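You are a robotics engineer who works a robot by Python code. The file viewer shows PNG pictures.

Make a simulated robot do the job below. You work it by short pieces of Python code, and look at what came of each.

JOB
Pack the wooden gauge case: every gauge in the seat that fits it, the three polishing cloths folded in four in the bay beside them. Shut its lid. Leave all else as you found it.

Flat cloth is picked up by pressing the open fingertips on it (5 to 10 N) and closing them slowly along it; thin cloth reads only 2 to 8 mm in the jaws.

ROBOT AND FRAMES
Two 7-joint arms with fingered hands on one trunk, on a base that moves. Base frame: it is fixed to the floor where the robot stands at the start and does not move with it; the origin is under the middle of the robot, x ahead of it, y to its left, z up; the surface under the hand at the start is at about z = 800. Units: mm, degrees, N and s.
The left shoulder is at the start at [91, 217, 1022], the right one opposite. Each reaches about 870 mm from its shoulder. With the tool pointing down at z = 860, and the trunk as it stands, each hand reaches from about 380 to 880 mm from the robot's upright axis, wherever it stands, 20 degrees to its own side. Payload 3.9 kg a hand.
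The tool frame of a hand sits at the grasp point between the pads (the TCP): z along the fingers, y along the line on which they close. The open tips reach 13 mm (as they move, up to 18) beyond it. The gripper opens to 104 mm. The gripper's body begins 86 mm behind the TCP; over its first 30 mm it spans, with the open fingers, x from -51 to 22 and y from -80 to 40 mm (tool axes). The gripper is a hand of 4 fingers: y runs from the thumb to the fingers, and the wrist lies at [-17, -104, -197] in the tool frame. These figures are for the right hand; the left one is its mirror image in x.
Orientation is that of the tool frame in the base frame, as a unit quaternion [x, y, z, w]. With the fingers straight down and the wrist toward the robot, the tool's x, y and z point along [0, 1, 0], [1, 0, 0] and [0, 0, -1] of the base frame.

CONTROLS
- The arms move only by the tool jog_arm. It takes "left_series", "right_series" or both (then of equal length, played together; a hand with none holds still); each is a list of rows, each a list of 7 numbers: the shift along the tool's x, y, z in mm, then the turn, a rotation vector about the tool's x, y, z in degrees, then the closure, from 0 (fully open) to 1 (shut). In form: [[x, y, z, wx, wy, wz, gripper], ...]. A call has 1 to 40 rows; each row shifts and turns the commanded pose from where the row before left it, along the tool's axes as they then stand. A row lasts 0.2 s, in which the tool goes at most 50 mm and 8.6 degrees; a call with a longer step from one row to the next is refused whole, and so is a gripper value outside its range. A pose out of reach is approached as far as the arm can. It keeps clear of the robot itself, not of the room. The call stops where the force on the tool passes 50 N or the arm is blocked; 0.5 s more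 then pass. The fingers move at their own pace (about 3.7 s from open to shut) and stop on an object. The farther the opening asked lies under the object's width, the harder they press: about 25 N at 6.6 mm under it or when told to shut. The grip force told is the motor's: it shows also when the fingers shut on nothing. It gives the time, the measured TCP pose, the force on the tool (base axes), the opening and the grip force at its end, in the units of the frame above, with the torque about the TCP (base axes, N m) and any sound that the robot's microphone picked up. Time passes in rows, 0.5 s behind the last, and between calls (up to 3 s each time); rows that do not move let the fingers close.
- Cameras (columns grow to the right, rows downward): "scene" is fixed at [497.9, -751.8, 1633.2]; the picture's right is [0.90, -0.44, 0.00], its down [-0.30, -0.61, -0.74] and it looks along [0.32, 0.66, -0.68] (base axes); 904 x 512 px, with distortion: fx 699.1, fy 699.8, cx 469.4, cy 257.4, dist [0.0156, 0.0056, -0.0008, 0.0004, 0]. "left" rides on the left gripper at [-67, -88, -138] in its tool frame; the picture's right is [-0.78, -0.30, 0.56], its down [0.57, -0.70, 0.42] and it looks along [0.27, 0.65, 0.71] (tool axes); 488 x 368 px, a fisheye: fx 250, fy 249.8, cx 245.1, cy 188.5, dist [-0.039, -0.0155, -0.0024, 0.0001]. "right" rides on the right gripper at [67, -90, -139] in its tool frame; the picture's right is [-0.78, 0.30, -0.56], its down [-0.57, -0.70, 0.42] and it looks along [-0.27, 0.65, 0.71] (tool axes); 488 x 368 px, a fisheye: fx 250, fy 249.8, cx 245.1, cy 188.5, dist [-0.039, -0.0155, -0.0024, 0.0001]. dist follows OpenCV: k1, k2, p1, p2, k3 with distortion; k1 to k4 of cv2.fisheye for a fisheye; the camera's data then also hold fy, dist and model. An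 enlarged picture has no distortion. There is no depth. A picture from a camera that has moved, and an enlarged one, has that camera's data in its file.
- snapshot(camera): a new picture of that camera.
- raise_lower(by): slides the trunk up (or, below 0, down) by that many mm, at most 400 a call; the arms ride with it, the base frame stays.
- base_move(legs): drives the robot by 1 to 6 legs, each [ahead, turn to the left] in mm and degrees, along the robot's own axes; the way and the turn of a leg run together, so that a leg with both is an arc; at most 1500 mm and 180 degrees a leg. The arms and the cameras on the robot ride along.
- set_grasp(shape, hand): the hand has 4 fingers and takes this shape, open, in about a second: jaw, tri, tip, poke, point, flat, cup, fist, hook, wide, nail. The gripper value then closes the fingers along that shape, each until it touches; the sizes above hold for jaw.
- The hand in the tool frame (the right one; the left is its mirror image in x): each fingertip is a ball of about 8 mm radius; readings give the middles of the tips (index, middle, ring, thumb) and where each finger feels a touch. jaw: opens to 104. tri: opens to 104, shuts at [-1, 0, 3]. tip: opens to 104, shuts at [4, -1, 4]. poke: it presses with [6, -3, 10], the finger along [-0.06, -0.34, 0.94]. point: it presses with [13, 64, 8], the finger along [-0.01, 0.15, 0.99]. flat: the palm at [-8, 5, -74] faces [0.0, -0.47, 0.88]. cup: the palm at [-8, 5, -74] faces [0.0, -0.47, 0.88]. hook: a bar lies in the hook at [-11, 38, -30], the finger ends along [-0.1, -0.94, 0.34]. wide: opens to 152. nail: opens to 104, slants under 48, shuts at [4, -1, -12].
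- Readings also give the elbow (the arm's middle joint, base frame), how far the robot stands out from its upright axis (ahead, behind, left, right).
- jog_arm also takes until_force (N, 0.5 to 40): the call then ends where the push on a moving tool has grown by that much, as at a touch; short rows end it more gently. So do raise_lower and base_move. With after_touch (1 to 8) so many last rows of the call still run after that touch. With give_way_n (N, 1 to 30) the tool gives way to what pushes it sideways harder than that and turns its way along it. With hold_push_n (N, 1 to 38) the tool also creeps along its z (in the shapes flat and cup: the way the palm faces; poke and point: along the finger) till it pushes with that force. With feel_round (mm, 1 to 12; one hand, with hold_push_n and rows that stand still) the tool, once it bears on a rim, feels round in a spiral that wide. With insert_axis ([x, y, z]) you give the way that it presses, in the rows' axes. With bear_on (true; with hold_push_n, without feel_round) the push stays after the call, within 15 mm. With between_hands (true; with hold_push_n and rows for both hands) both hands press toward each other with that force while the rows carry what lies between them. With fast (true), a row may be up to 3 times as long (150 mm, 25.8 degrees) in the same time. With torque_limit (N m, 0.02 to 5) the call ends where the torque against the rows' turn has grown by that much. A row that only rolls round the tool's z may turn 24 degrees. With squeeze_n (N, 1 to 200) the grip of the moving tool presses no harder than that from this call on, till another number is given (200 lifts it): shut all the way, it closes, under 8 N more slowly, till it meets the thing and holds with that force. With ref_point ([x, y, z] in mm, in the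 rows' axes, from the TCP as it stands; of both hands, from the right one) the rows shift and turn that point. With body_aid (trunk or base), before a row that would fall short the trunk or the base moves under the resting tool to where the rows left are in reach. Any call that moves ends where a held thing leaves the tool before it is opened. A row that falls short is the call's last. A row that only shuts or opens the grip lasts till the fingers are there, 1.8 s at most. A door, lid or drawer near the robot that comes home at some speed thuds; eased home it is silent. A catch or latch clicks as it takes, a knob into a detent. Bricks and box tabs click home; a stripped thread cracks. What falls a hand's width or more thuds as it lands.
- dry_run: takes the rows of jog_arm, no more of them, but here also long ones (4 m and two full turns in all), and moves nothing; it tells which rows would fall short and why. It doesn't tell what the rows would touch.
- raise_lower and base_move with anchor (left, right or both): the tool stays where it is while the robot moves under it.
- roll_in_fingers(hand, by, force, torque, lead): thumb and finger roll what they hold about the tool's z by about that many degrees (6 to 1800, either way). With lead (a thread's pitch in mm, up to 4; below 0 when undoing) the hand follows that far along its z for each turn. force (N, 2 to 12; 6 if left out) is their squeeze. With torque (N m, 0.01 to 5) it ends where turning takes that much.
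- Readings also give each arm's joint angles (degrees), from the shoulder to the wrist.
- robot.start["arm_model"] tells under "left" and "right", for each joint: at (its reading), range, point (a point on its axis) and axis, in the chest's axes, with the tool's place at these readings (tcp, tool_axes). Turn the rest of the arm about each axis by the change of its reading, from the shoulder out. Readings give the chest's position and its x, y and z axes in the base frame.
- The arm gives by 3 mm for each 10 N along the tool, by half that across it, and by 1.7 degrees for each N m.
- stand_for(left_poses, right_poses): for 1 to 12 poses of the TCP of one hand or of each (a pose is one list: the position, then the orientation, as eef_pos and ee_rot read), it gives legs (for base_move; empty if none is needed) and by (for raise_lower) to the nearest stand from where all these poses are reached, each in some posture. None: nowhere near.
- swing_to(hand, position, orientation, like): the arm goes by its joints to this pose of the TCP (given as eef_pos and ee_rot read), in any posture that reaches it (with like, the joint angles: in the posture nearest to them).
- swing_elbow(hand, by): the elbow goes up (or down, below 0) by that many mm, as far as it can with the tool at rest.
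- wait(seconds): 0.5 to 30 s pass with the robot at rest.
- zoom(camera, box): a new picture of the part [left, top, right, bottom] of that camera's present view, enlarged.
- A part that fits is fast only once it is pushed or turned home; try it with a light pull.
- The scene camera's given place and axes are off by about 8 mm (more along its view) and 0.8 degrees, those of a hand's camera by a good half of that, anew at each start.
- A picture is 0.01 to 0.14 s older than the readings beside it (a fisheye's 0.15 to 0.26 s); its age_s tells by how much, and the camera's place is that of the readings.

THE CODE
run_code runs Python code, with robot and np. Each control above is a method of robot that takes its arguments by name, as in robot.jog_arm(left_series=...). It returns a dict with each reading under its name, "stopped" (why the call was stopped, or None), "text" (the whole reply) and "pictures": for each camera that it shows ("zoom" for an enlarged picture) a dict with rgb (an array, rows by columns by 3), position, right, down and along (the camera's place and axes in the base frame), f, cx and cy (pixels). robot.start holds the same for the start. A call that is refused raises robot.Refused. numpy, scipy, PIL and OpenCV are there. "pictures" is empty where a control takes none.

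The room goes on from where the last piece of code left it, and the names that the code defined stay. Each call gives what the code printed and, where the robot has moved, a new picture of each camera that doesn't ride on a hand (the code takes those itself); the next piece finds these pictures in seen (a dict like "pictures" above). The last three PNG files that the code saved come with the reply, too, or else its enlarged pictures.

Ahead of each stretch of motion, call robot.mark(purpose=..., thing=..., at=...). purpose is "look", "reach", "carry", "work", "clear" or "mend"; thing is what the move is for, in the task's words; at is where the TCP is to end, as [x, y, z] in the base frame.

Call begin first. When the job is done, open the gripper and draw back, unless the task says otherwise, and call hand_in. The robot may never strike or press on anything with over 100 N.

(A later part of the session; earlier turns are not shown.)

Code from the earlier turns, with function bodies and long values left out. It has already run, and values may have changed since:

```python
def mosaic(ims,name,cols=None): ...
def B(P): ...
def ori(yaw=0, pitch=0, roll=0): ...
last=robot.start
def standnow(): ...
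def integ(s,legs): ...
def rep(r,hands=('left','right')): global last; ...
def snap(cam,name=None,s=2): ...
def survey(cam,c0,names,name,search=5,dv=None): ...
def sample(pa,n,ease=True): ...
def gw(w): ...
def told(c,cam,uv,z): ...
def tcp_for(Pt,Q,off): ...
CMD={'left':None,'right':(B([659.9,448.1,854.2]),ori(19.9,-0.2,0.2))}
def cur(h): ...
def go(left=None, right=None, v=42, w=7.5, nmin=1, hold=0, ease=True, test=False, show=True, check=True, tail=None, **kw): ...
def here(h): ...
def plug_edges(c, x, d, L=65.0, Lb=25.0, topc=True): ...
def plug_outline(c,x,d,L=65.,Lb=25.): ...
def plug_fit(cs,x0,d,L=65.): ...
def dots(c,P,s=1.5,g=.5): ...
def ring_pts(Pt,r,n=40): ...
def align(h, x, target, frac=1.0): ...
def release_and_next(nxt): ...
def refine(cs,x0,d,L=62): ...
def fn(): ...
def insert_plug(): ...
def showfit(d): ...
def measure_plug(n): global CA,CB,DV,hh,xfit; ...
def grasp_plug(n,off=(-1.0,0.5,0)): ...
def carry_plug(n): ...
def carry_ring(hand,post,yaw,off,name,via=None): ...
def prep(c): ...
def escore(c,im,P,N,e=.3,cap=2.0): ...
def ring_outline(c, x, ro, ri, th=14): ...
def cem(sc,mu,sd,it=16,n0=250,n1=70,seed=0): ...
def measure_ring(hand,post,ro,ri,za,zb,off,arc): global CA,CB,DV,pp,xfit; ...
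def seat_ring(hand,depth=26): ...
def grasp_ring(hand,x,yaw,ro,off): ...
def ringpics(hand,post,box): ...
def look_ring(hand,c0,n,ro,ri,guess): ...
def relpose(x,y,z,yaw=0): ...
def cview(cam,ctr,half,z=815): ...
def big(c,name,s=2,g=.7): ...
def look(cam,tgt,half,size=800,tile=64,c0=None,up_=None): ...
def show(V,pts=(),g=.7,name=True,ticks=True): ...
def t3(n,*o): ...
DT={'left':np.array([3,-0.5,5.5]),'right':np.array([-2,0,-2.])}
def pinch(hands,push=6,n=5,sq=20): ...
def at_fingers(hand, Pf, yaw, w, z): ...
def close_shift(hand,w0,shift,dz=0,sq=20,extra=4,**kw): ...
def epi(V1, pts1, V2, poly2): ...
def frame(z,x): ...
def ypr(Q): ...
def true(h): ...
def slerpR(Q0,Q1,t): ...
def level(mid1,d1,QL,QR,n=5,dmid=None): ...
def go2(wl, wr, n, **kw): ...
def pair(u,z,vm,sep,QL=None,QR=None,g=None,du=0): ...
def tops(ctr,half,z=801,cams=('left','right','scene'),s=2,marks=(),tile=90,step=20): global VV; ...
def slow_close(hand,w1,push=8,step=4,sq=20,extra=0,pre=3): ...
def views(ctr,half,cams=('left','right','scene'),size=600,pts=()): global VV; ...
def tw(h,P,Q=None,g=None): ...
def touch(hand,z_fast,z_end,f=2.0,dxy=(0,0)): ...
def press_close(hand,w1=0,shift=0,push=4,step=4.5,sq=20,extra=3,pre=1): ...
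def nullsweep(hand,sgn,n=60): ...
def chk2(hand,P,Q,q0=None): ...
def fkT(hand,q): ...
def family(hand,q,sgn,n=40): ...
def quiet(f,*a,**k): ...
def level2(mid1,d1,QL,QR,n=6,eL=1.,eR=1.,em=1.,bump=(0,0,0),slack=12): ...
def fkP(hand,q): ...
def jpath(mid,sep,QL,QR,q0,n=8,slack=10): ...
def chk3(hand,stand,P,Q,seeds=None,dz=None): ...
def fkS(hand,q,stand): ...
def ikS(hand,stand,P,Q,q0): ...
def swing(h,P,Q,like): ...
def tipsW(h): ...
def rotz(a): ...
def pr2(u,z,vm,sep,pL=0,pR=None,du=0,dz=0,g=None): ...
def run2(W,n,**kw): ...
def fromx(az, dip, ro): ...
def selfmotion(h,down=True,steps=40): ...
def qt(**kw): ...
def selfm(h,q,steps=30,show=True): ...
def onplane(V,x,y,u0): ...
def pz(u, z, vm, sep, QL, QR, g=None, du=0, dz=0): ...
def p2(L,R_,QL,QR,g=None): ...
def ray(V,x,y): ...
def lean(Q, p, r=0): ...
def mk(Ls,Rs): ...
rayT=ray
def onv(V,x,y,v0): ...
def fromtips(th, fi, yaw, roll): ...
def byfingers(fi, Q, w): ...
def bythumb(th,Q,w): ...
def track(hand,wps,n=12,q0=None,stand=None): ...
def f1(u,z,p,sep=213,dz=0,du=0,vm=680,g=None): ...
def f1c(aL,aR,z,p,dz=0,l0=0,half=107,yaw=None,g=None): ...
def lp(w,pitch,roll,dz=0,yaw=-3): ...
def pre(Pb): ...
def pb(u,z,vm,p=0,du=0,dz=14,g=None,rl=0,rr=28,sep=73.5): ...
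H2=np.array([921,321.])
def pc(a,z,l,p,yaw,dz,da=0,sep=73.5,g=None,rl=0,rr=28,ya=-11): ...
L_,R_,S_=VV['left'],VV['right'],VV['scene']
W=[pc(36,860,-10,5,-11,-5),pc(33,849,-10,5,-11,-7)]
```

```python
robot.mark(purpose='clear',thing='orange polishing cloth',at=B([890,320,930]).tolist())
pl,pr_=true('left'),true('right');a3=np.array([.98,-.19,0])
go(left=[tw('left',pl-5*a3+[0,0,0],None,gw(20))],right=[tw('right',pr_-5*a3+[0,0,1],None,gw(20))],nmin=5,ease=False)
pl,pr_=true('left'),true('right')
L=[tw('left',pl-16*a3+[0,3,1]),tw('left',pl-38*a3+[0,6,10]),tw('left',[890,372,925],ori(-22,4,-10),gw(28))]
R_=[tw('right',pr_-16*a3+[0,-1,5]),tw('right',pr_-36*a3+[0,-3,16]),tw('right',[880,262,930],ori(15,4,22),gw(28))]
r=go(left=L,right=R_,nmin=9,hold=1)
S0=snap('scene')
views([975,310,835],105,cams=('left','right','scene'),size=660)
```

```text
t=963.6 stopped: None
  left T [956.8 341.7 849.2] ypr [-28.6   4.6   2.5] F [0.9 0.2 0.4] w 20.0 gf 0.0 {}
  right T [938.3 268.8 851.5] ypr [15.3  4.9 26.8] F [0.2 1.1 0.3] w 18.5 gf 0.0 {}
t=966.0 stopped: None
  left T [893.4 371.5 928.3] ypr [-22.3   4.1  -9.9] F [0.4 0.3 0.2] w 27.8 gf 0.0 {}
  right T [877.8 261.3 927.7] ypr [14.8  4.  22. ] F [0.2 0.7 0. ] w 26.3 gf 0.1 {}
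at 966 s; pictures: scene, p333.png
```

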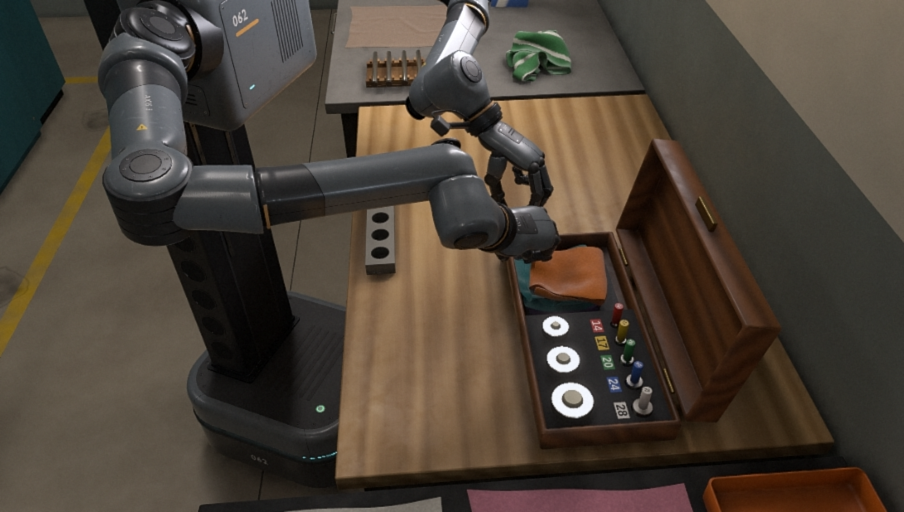

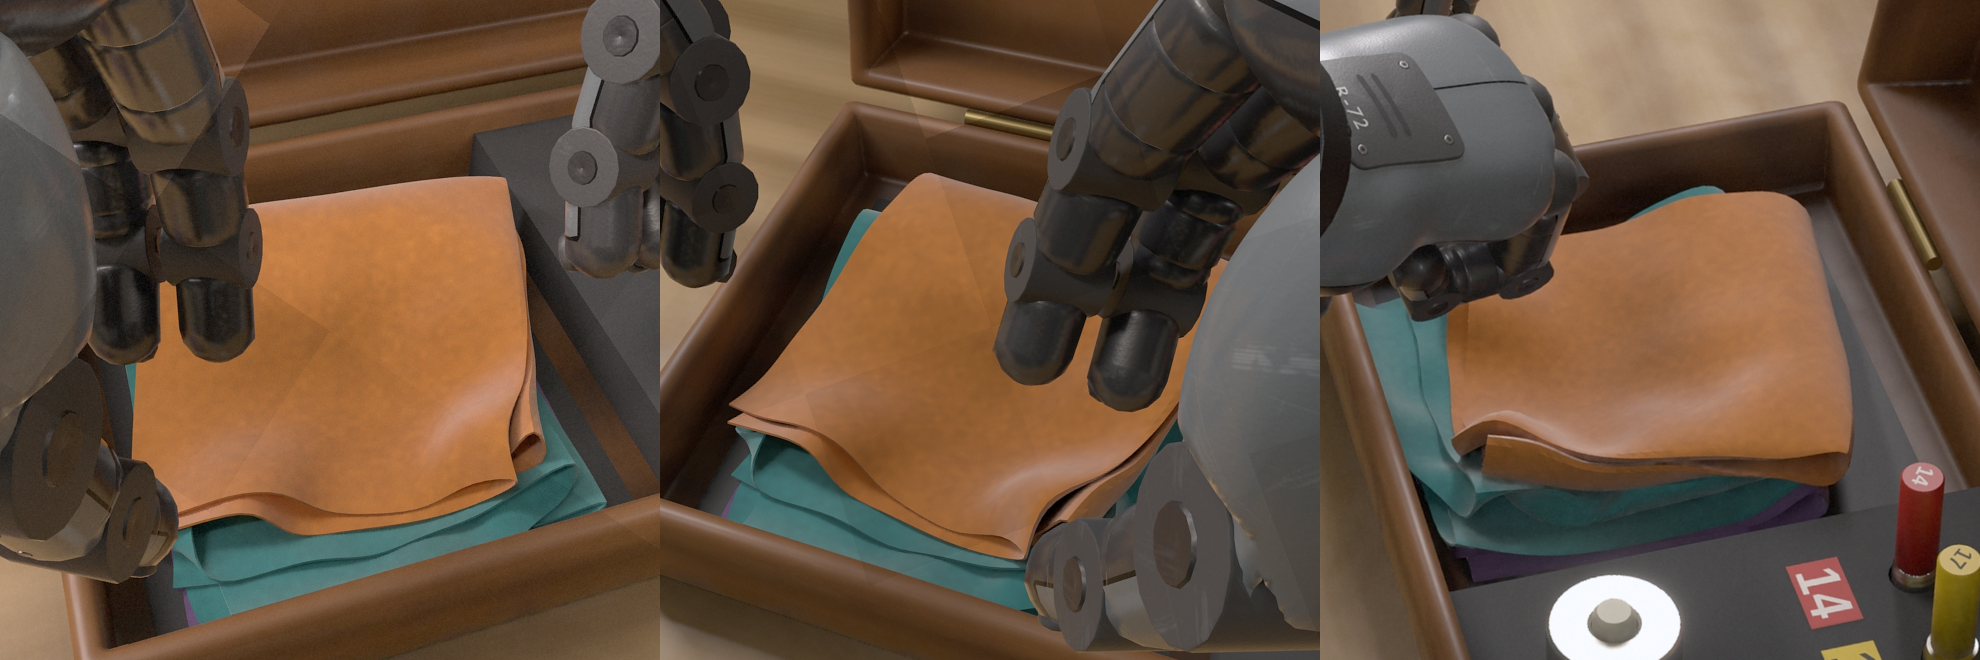

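```python
L_,R_,S_=VV['left'],VV['right'],VV['scene']
t3('top crease',(L_,515,483),(S_,133,442));t3('low crease',(L_,542,440),(S_,167,438))
t3('fold right',(L_,505,178),(S_,530,452));t3('fold left',(R_,270,174),(S_,470,197))
for p in [(70,403),(70,420)]:
    o,d_=rayT(R_,*p);print((o+d_*(826-o[2])/d_[2]).round())
print(survey('scene',S0,['pS','pL'],fn(),3))
views([1030,200,900],230,cams=('scene','right'),size=950)
```

```text
top crease [903.6 277.7 835.3] [0.7 0.7]
low crease [911.2 267.9 843.3] [0.5 0.5]
fold right [1016.5  231.8  844.2] [0.4 0.4]
fold left [1034.6  352.5  839.8] [1.1 1.1]
[929. 380. 826.]
[923. 377. 826.]
pS [929.  185.3   4.9] d [-0.1  0.1]
pL [928.7  50.8  12. ] d [0.1 0.1]
{'pS': ({'position': array([ 497.9, -751.8, 1633.2]), 'right': array([ 0.9, -0.4,  0. ]), 'down': array([-0.3, -0.6, -0.7]), 'along': array([ 0.3,  0.7, -0.7]), 'f': 10840.0, 'cx': -898.3, 'cy': -767.5, 'age_s': 0.02}, array([439.7, 256.3]), array([929. , 185.3,   4.9])), 'pL': ({'position': array([ 497.9, -751.8, 1633.2]), 'right': array([ 0.9, -0.4,  0. ]), 'down': array([-0.3, -0.6, -0.7]), 'along': array([ 0.3,  0.7, -0.7]), 'f': 8977.2, 'cx': -883.5, 'cy': -1533.5, 'age_s': 0.02}, array([443.6, 248.8]), array([928.7,  50.8,  12. ]))}
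at 966 s; pictures: p334.png, p335.png
```

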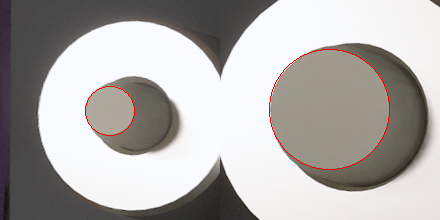

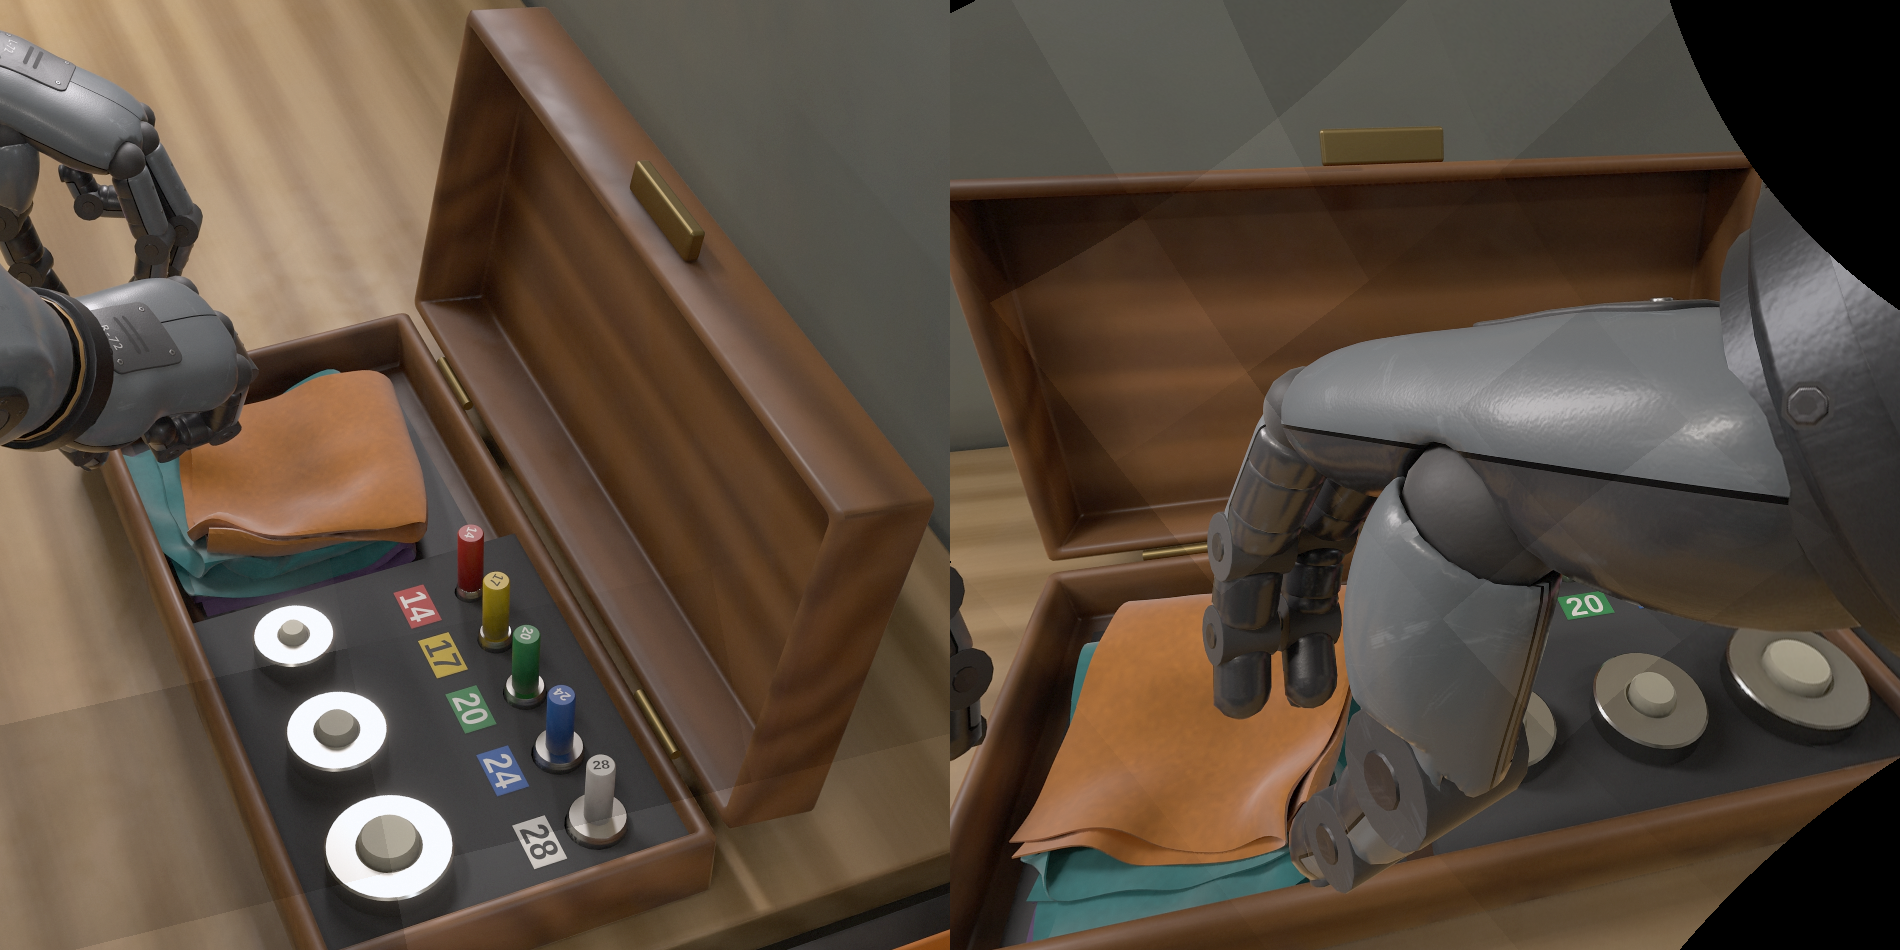

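```python
views([1128,202,1040],45,cams=('scene','right','left'),size=660);Vt=VV
ims=[];Vh={}
for nm,P in (('h1',[1070,320,843]),('h2',[1070,80,843])):
    for c in ('scene','right' if nm=='h1' else 'left'):
        Vh[nm,c]=look(c,P,40,490);ims.append(show(Vh[nm,c],name=False))
mosaic(ims,fn(),4)
```

```text
at 966 s; pictures: p336.png, p337.png
```

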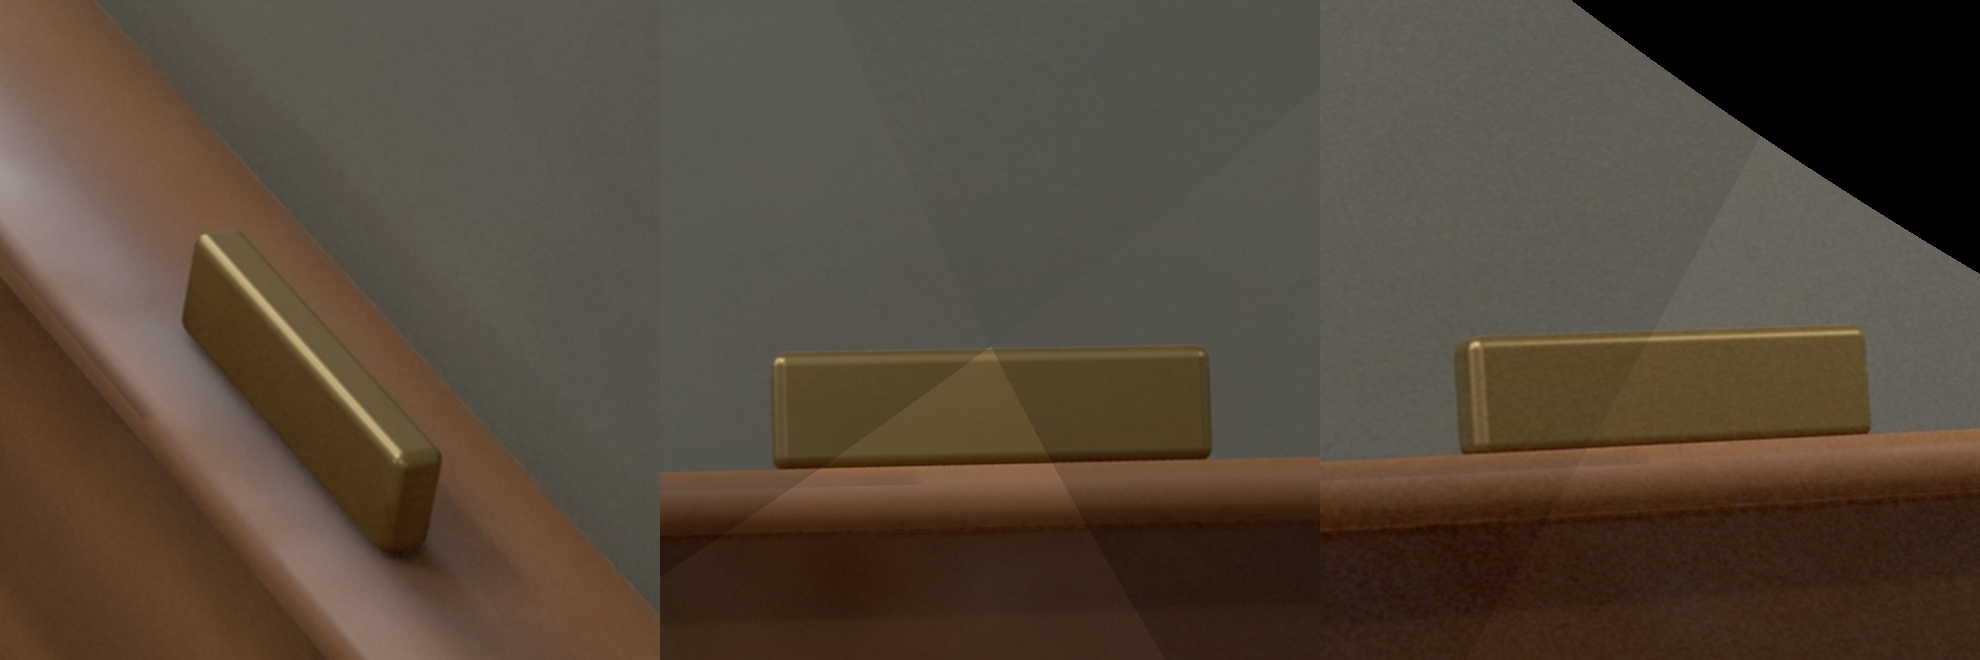

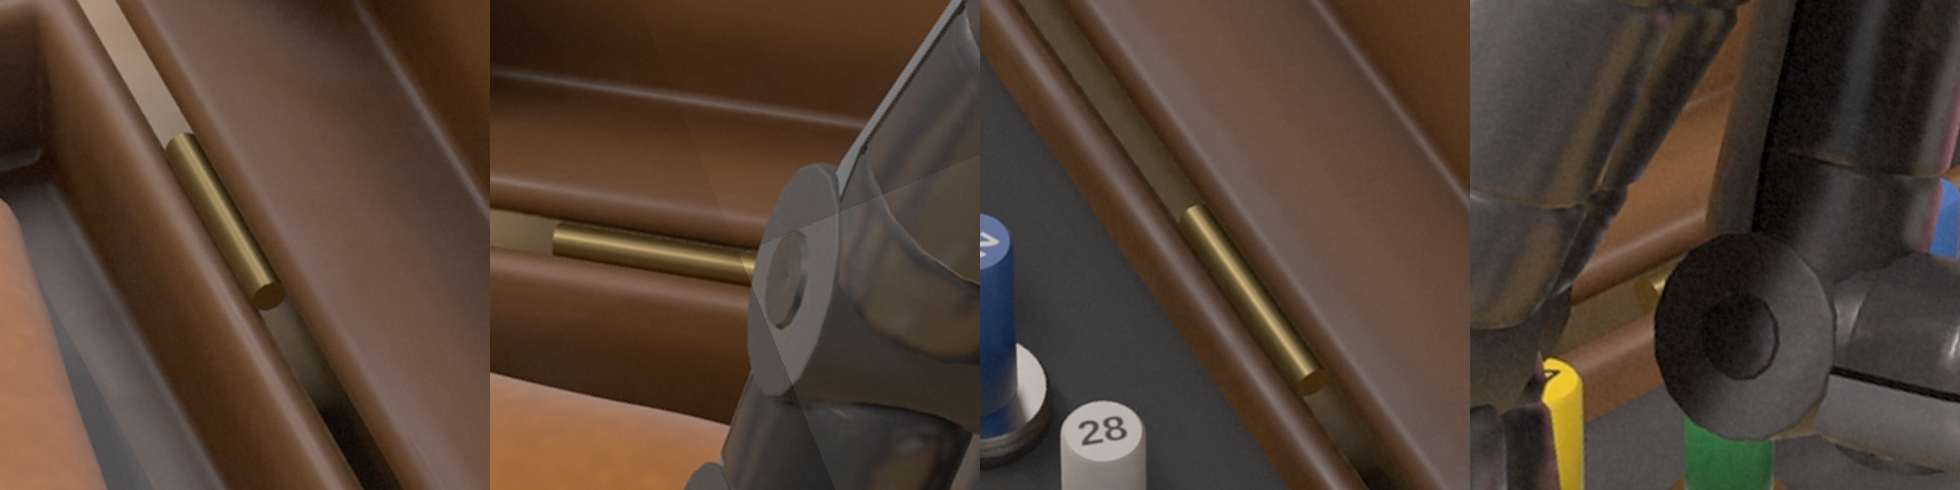

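```python
S_,R_,L_=Vt['scene'],Vt['right'],Vt['left']
t3('tab top near L',(S_,199,233),(R_,113,352),(L_,149,339))
t3('tab top near R',(S_,398,457),(R_,549,346),(L_,546,325))
t3('tab bot near L',(S_,181,325),(R_,114,468),(L_,153,454))
t3('tab bot near R',(S_,381,553),(R_,551,459),(L_,551,434))
print('far top R',onv(S_,444,451,171),'far bot R',onv(S_,426,547,171),'near top R',onv(S_,398,457,171))
t3('hinge1 L',(Vh['h1','scene'],180,144),(Vh['h1','right'],64,239))
for k,p in (('h1',(268,295)),('h2',(333,381)),('h2',(212,216))):
    o,d_=rayT(Vh[k,'scene'],*p);print([(o+d_*(z-o[2])/d_[2]).round(1) for z in (838,840,842)])
Vl=look('scene',[1110,5,940],125,950);show(Vl)
```

```text
tab top near L [1122.9  231.2 1039.2] [0.4 1.3 1.2]
tab top near R [1122.1  172.3 1039.2] [0.7 1.4 1.1]
tab bot near L [1120.2  231.6 1024.2] [0.2 1.4 1.3]
tab bot near R [1119.8  172.5 1024.1] [0.5 1.3 1.1]
far top R [1128.7  171.  1039.6] far bot R [1126.1  171.  1024.4] near top R [1121.7  171.  1041.2]
hinge1 L [1070.7  351.6  838.2] [0.7 0.7]
[array([1071.1,  312.3,  838. ]), array([1070.3,  310.2,  840. ]), array([1069.4,  308.1,  842. ])]
[array([1070.6,   51.5,  838. ]), array([1069.8,   50. ,  840. ]), array([1068.9,   48.6,  842. ])]
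[array([1070.4,   91.8,  838. ]), array([1069.5,   90.2,  840. ]), array([1068.7,   88.7,  842. ])]
at 966 s; pictures: p338.png
```

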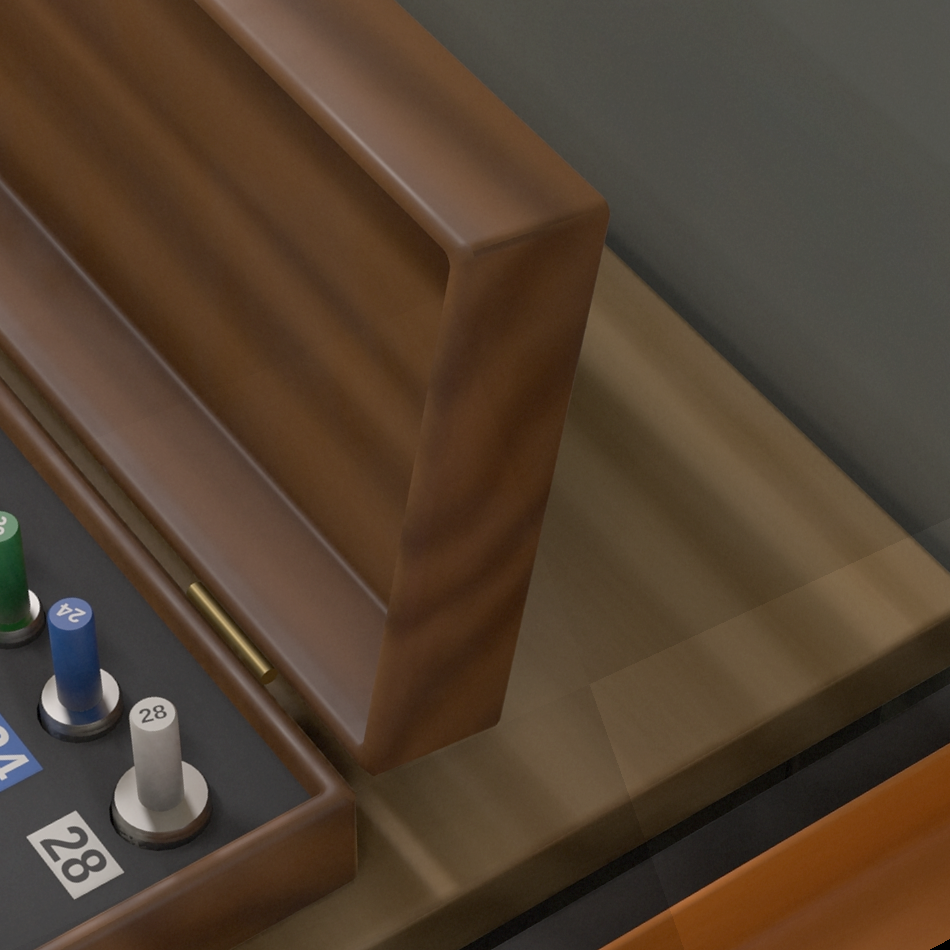

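```python
pts={k:onv(Vl,*p,4) for k,p in dict(fl=(457,253),ft=(611,206),bt=(499,726),bl=(366,778),rim=(356,795),foot=(356,876)).items()}
for k,p in pts.items(): print(k,p.round(1))
Hg=np.array([1070.6,838.5]);rv=(pts['ft']-pts['bt']+pts['fl']-pts['bl'])[[0,2]];th0=np.degrees(np.arctan2(rv[1],-rv[0]));print('open',th0)
def lidax(th): t=np.radians(th);return np.array([-np.cos(t),np.sin(t)]),np.array([np.sin(t),np.cos(t)])
er,en=lidax(th0)
for k,p in list(pts.items())[:4]+[('tab near bot',np.array([1120,0,1024.])),('tab near top',np.array([1122.3,0,1039.8])),('tab far top',np.array([1128.9,0,1038.8]))]:
    q=p[[0,2]]-Hg;print(k,round(q@er,1),round(q@en,1))
print(standnow(),last['right_joint angles'],last['chest position'])
```

```text
fl [1104.    4. 1025.]
ft [1151.4    4.  1015. ]
bt [1117.9    4.   829.1]
bl [1072.1    4.   839.1]
rim [1068.6    4.   834. ]
foot [1067.5    4.   796.5]
open 99.98874944090065
fl 189.4 0.6
ft 187.8 49.0
bt -1.0 48.2
bl 0.9 1.4
tab near bot 191.3 16.5
tab near top 207.2 16.0
tab far top 207.4 22.7
[390.7 664.3 -25.9] [56.7, 66.4, -57.8, 95.5, 108.6, -46.5, -5.8] [604.6, 479.8, 1175.4]
at 966 s; pictures: none, as the robot has not moved
```

```python
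def lidwp(th,p,w,rt=201.5,nt=7.0,v=204,off=np.zeros(3),yaw=0):
    er,en=lidax(th);c=Hg+rt*er+nt*en;Q=ori(yaw,p,0)
    return tw('right',bythumb(np.array([c[0],v,c[1]])+off,Q,w),Q,gw(w))
ARC=[(100,3,11),(90,8,11),(80,13,11),(70,21,11),(60,30,11),(52,38,26),(44,46,44),(35,52,60),(24,54,62),(12,55,62),(0,55,62)]
s2=integ(standnow(),[[70,0]]);print(s2)
q=np.array(last['right_joint angles'],float)
for a in [(None,)]+ARC:
    if a[0] is None: P,Q=np.array([1045,195,1085.]),ori(0,5,5)
    else: w=lidwp(*a);P,Q=w[0]-DT['right'],w[1]
    q,e,m,el=ikS('right',s2,P,Q,q);f=fkS('right',q,s2);print(a,P.round(),np.round(q).astype(int),'e%.0f m%.0f'%(e,m),'elbow',f[2].round(),'wrist',f[3].round())
```

```text
[453.7 633.7 -25.9]
(None,) [1045.  195. 1085.] [ 78  58 -61  86  82 -57  22] e0 m58 elbow [ 575.  142. 1206.] wrist [ 922.  161. 1267.]
(100, 3, 11) [1126.  204. 1039.] [ 81  36 -62  58  75 -57  14] e0 m56 elbow [ 660.  209. 1185.] wrist [1010.  187. 1228.]
(90, 8, 11) [1091.  204. 1045.] [ 75  48 -62  79  69 -53  24] e0 m62 elbow [ 609.  163. 1177.] wrist [ 958.  187. 1223.]
(80, 13, 11) [1055.  204. 1044.] [ 68  57 -59  94  62 -49  31] e0 m50 elbow [ 562.  136. 1164.] wrist [ 907.  187. 1210.]
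(70, 21, 11) [1020.  204. 1038.] [ 52  61 -47 106  49 -45  36] e0 m38 elbow [ 510.  124. 1121.] wrist [ 850.  187. 1182.]
(60, 30, 11) [ 986.  204. 1026.] [ 55  77 -66 113  21 -24  69] e0 m31 elbow [ 456.  108. 1169.] wrist [ 796.  187. 1142.]
(52, 38, 26) [ 967.  204. 1017.] [ 37  75 -53 113  -5 -19  84] e0 m31 elbow [ 423.  113. 1126.] wrist [ 762.  187. 1105.]
(44, 46, 44) [ 950.  204. 1007.] [ 17  64 -34 112 -20 -14  83] e0 m32 elbow [ 391.  140. 1051.] wrist [ 734.  187. 1067.]
(35, 52, 60) [931. 204. 992.] [  4  51 -23 111 -33  -6  81] e0 m33 elbow [367. 186. 988.] wrist [ 710.  187. 1028.]
(24, 54, 62) [910. 204. 960.] [ -3  41 -17 109 -40   2  77] e0 m35 elbow [349. 233. 950.] wrist [688. 187. 989.]
(12, 55, 62) [895. 204. 921.] [ -8  32 -13 105 -40  10  69] e0 m39 elbow [341. 278. 925.] wrist [672. 187. 946.]
(0, 55, 62) [889. 204. 879.] [-10  29 -16 102 -25  12  50] e0 m42 elbow [338. 293. 919.] wrist [666. 187. 904.]
at 966 s; pictures: none, as the robot has not moved
```

```python
robot.mark(purpose='reach',thing='tab of the case lid',at=B([1126,204,1039]).tolist())
L=[tw('left',[840,480,975],ori(-22,2,-12)),tw('left',[800,590,985],ori(-22,0,-12),gw(40))]
R_=[tw('right',[915,250,1010],ori(8,5,12)),tw('right',[985,236,1085],ori(0,5,2),gw(22))]
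print(qt(left=L,right=R_))
go(left=L,right=R_,v=36)
r=robot.base_move(legs=[[70,0]]);CMD['left']=CMD['right']=None;rep(r);print(standnow(),r['right_joint angles'],r.get('sound'))
print([l for l in r['text'].split('\n') if not l.startswith(('left','right'))])
S0=snap('scene')
views([1110,202,1045],75,cams=('scene','right'),size=800)
```

```text
(False, '7 rows: ["left hand would fall short: row 7 (row 7: the arm would meet the robot\'s body; short by 18.0 mm and 0.0 degrees; another posture of the arm reaches the last pos')
7 rows: ["left hand would fall short: row 7 (row 7: the arm would meet the robot's body; short by 18.0 mm and 0.0 degrees; another posture of the arm reaches the last pose; with body_aid the robot looks for a place from which the rows are in reach)"]
Traceback (most recent call last):
  File "code384", line 5, in <module>
    go(left=L,right=R_,v=36)
    ~~^^^^^^^^^^^^^^^^^^^^^^
  File "code20", line 27, in go
    if not ok: raise RuntimeError('out of reach')
               ^^^^^^^^^^^^^^^^^^^^^^^^^^^^^^^^^^
RuntimeError: out of reach
at 966 s; pictures: scene
```

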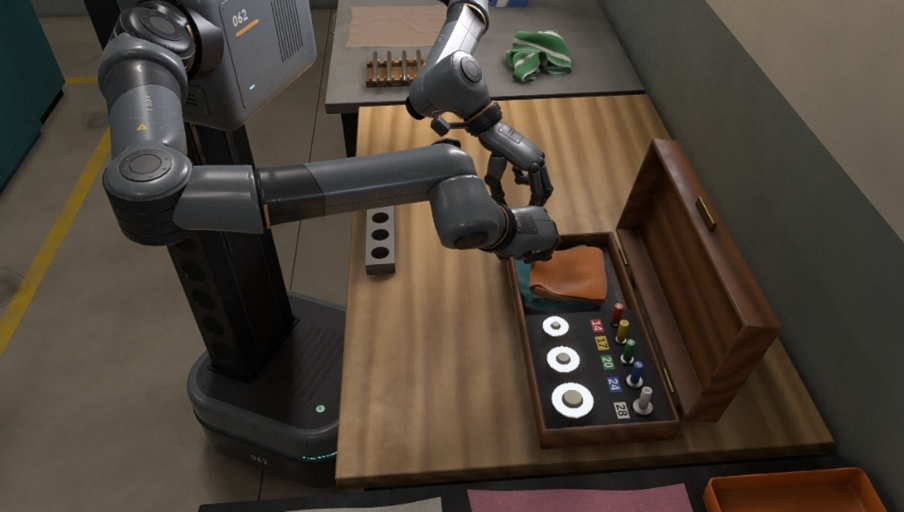

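```python
L=[tw('left',[890,460,955],ori(-22,2,-12)),tw('left',[885,585,965],ori(-22,0,-12),gw(40))]
print(qt(left=L,right=R_))
go(left=L,right=R_,v=36)
r=robot.base_move(legs=[[70,0]]);CMD['left']=CMD['right']=None;rep(r);print(standnow(),r['right_joint angles'])
print([l for l in r['text'].split('\n') if not l.startswith(('left','right'))])
S0=snap('scene')
views([1110,202,1045],75,cams=('scene','right'),size=800)
```

```text
(True, "6 rows: ['every row is in reach']")
t=969.1 stopped: None
  left T [888.2 584.8 968.2] ypr [-22.   -0.1 -12.1] F [0.3 0.  0.3] w 39.6 gf 0.2 {}
  right T [ 982.4  236.3 1083. ] ypr [-0.3  4.8  2. ] F [-0.3  0.6  0.6] w 22.6 gf 0.0 {}
t=970.7 stopped: None
  left T [950.3 553.5 967.7] ypr [-22.1  -0.1 -12.1] F [ 0.6  1.  -0.1] w 39.6 gf 0.1 {}
  right T [1044.7  205.4 1083. ] ypr [-0.4  4.9  1.9] F [0.2 0.5 0.7] w 22.6 gf 0.0 {}
[449.9 637.4 -25.8] [81.8, 58.1, -66.8, 87.4, 80.1, -55.7, 25.6]
['clock: 970.7', 'trunk travel left (down, up): [-627.0, 313.0]', 'robot x, y, heading: [650.0, 431.6, -47.0]', 'stands out: [780.0, 240.0, 550.0, 450.0]', 'chest position: [651.4, 429.8, 1174.7]', 'chest axes: [[0.6795, -0.7337, -0.0001], [0.7337, 0.6795, 0.0003], [-0.0002, -0.0002, 1.0]]']
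at 971 s; pictures: scene, p339.png
```

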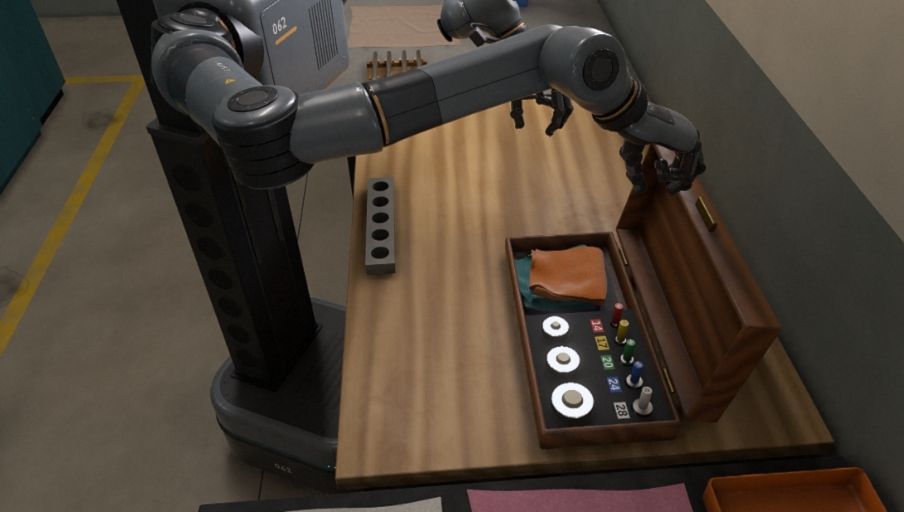

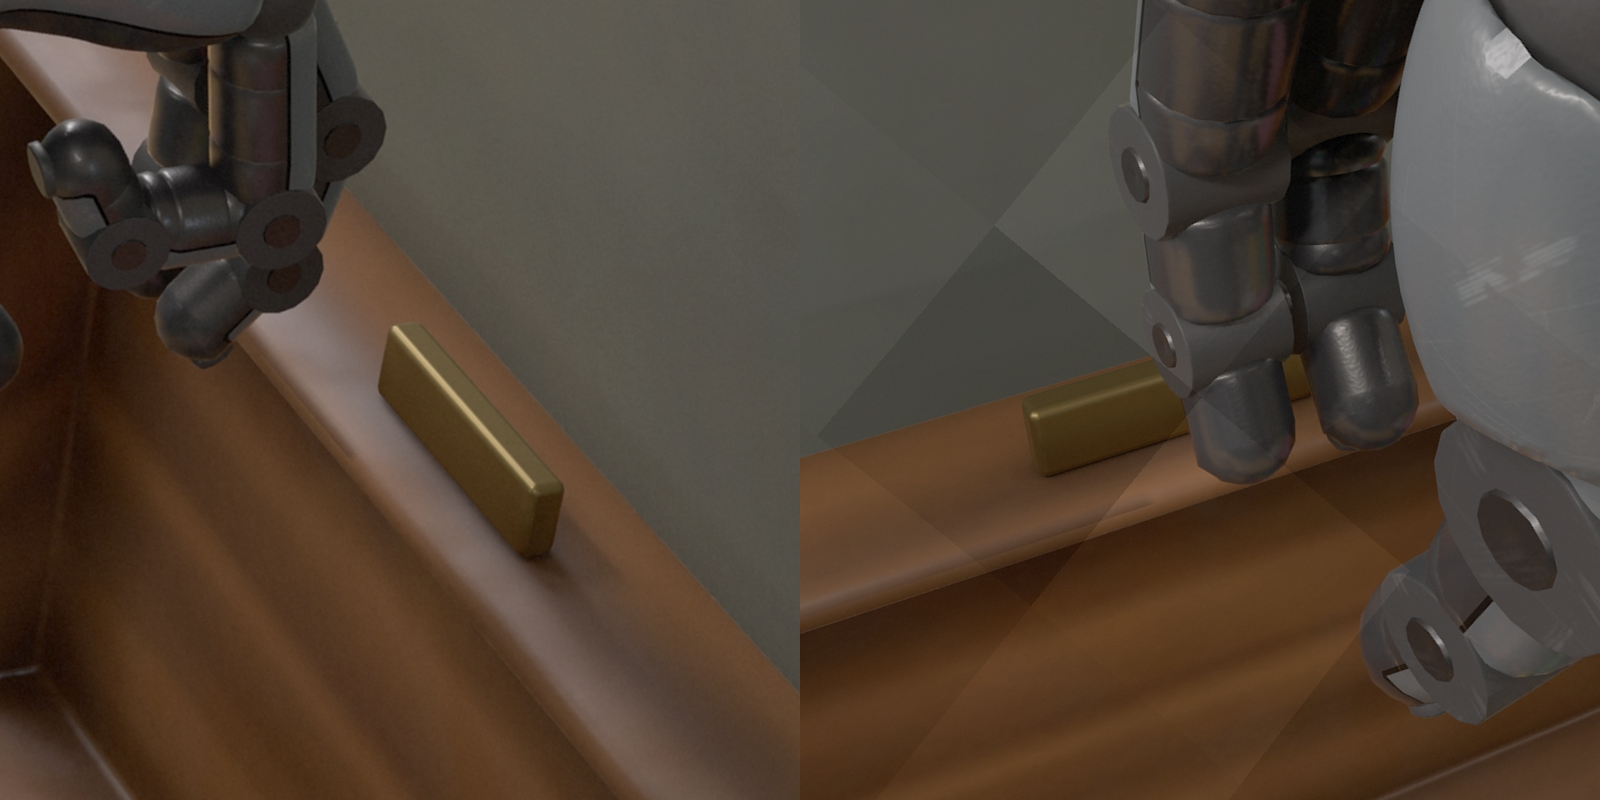

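```python
S_,R_=VV['scene'],VV['right']
mi=t3('middle',(S_,192,320),(R_,563,397));print(mi-tipsW('right')[1])
t3('tab top near L',(S_,391,326),(R_,228,403));t3('tab bot near L',(S_,377,390),(R_,243,478))
w0=lidwp(100,1,17,rt=201.5,nt=3.5)
R_w=[(w0[0]+[-28,0,38],ori(0,3,0),gw(18)),(w0[0]+[1,0,20],w0[1],gw(17)),(w0[0]+[0,0,4],w0[1],gw(17))]
print(qt(right=R_w))
r=go(right=R_w,v=20,hold=1)
print([t.round(1) for t in tipsW('right')])
S0=snap('scene')
views([1124,202,1040],50,cams=('scene','right','left'),size=660)
```

```text
middle [1065.1  194.7 1083.2] [0.9 0.9]
[-0.7  0.   0.7]
tab top near L [1123.9  230.9 1040.6] [1.5 1.5]
tab bot near L [1120.1  231.2 1024.9] [0.1 0.1]
(True, "3 rows: ['every row is in reach']")
t=972.2 stopped: None
  right T [1123.5  204.3 1041.7] ypr [-0.2  1.2  0.3] F [-0.3  0.7  0.6] w 18.1 gf 0.0 {}
[array([1141.6,  212.4, 1040. ]), array([1141.8,  193.3, 1040. ]), array([1118. ,  173.6, 1097.6]), array([1108.3,  203.8, 1040. ])]
at 972 s; pictures: scene, p340.png
```

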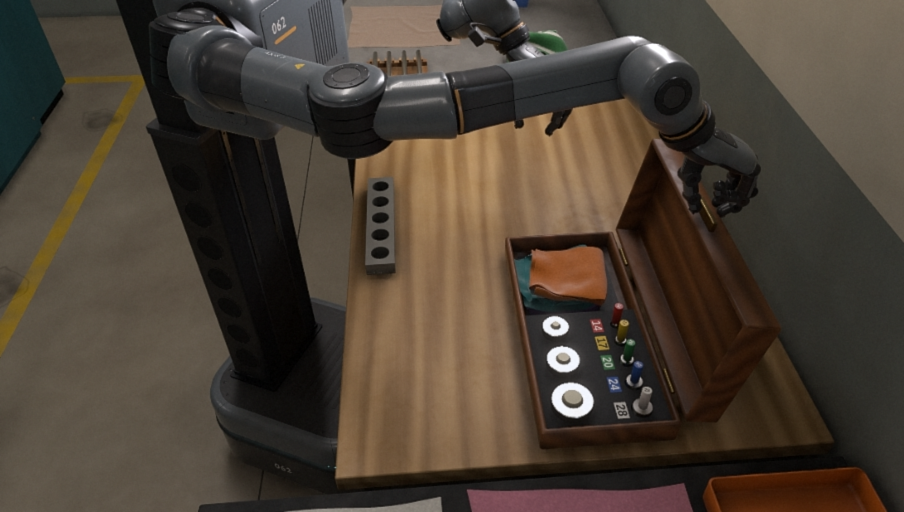

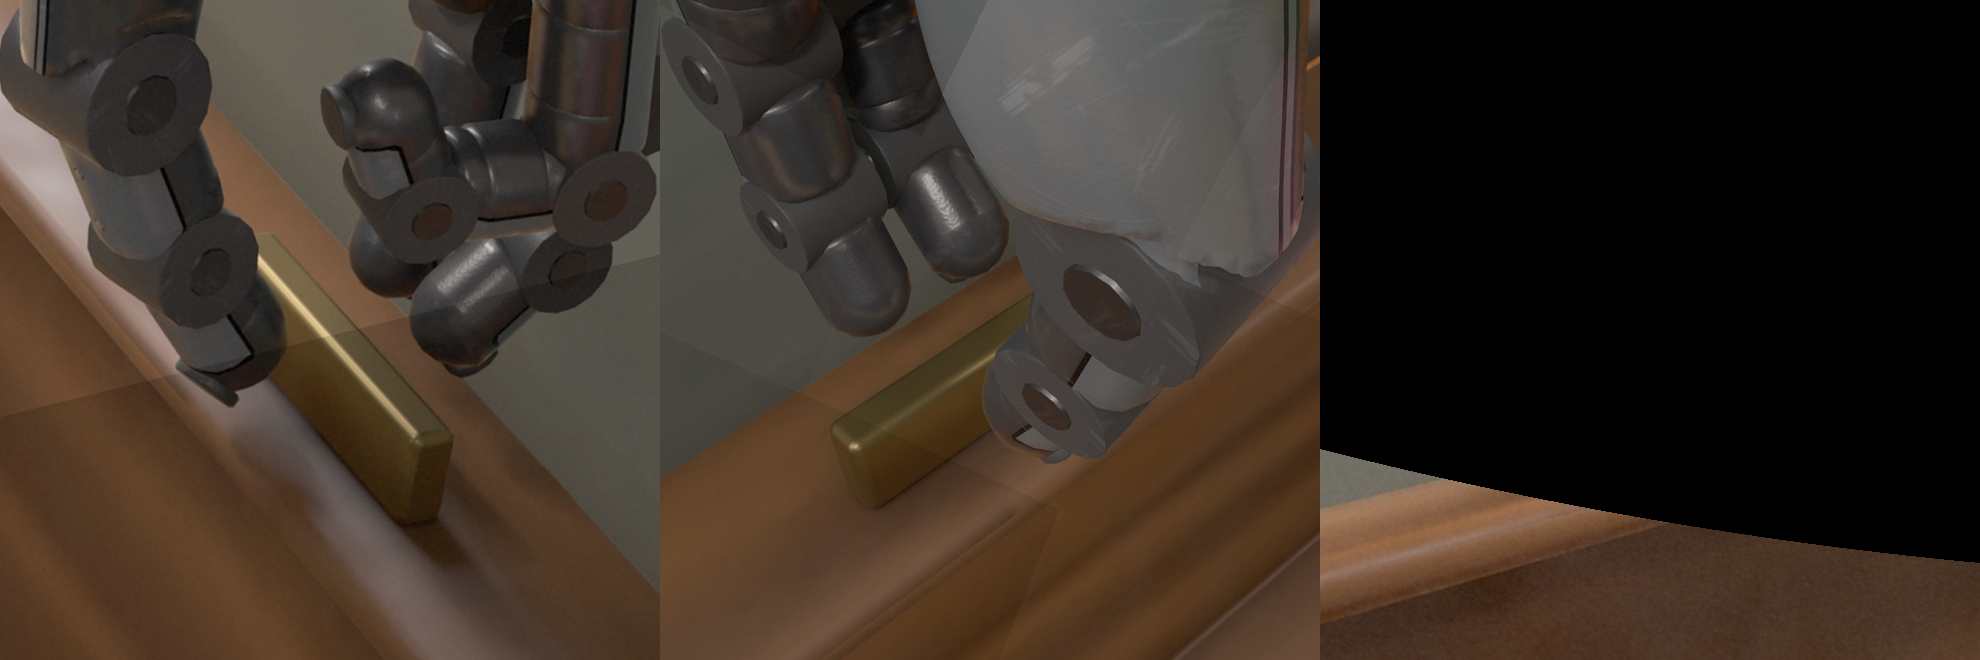

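```python
robot.mark(purpose='work',thing='case lid',at=B([889,204,879]).tolist())
w0=lidwp(100,-3,10,rt=200.5,nt=6.3)
A1=[lidwp(th,p,10,rt=rt,nt=6.3) for th,p,rt in [(96,-2,200.5),(91,1,200.8),(85,6,201),(78,12,201.3),(71,19,201.5),(64,26,201.5),(57,33,201.5)]]
print(qt(right=[w0]+A1))
go(right=[w0],nmin=4,hold=1)
r=go(right=A1,nmin=18,hold=2)
print(r['right_joint angles'],[t.round(1) for t in tipsW('right')])
S0=snap('scene')
c=Hg+200*lidax(57)[0]+18*lidax(57)[1]
views([c[0],202,c[1]],50,cams=('scene','right','left'),size=660)
```

```text
(True, "6 rows: ['every row is in reach']")
t=974.4 stopped: None
  right T [1122.7  204.4 1034.9] ypr [ 0.  -3.1  0.3] F [0.2 1.1 0.9] w 11.1 gf 2.9 {'right_touch': [[7.7, 5.3, 2.9], [-11.3, 5.6, 2.0], None, [0.8, -2.9, 2.7]]}
t=975.8 stopped: stopped in row 5 (right hand): the held thing left the tool; the commanded pose is now the measured one
  right T [1076.2  203.  1040.9] ypr [-0.2  4.3  0.2] F [0.7 0.6 0.6] w 9.6 gf 0.2 {'right_touch': [[8.6, 7.7, 2.9], [-10.5, 6.5, 3.6], None, None]}
   stopped in row 5 (right hand) the held thing left the tool; the commanded pose is now the measured one
  > ['stopped in row 5 (right hand): the held thing left the tool; the commanded pose is now the measured one']
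[80.9, 50.5, -69.6, 78.5, 76.8, -52.6, 23.4] [array([1092.8,  210.9, 1040.4]), array([1092.1,  191.5, 1040.5]), array([1066.9,  172.5, 1095.5]), array([1064. ,  203.3, 1038.2])]
at 976 s; pictures: scene, p341.png
```

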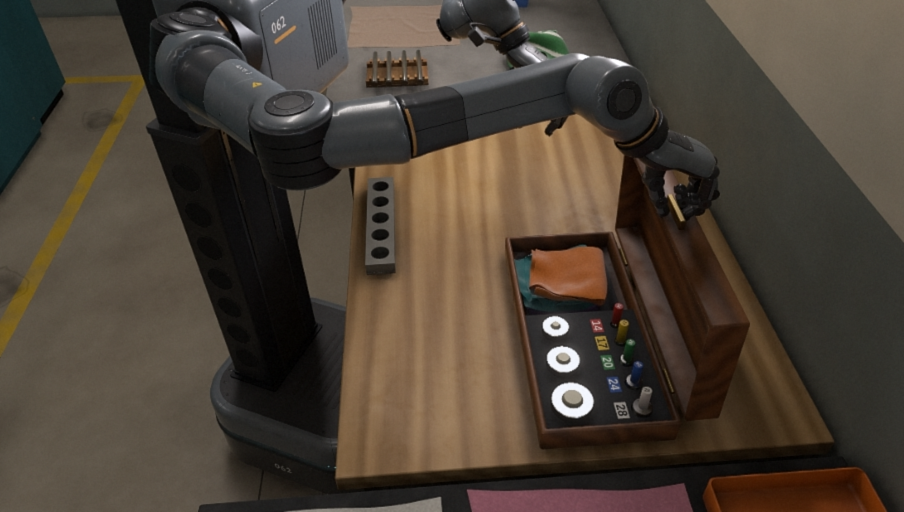

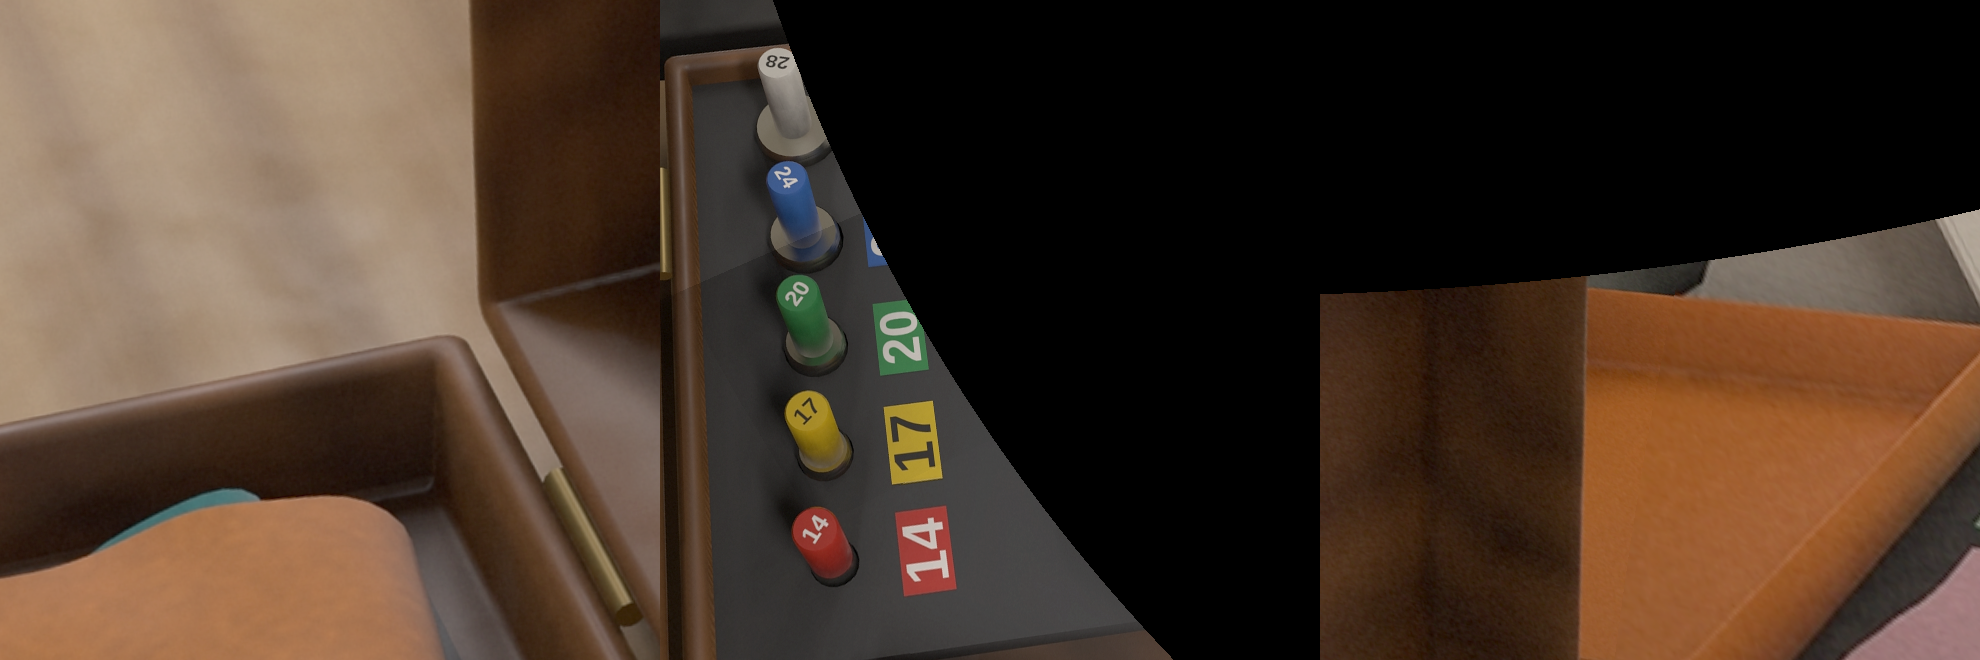

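```python
views([1078,202,1040],45,cams=('scene','right'),size=800)
tp=tipsW('right');q=(tp[0]+tp[1])[[0,2]]/2-Hg;rr_=np.linalg.norm(q);print(rr_,np.degrees(np.arctan2(q[1],-q[0])-np.arcsin(31.2/rr_)))
```

```text
203.13590965174288 87.33517277812585
at 976 s; pictures: p342.png
```

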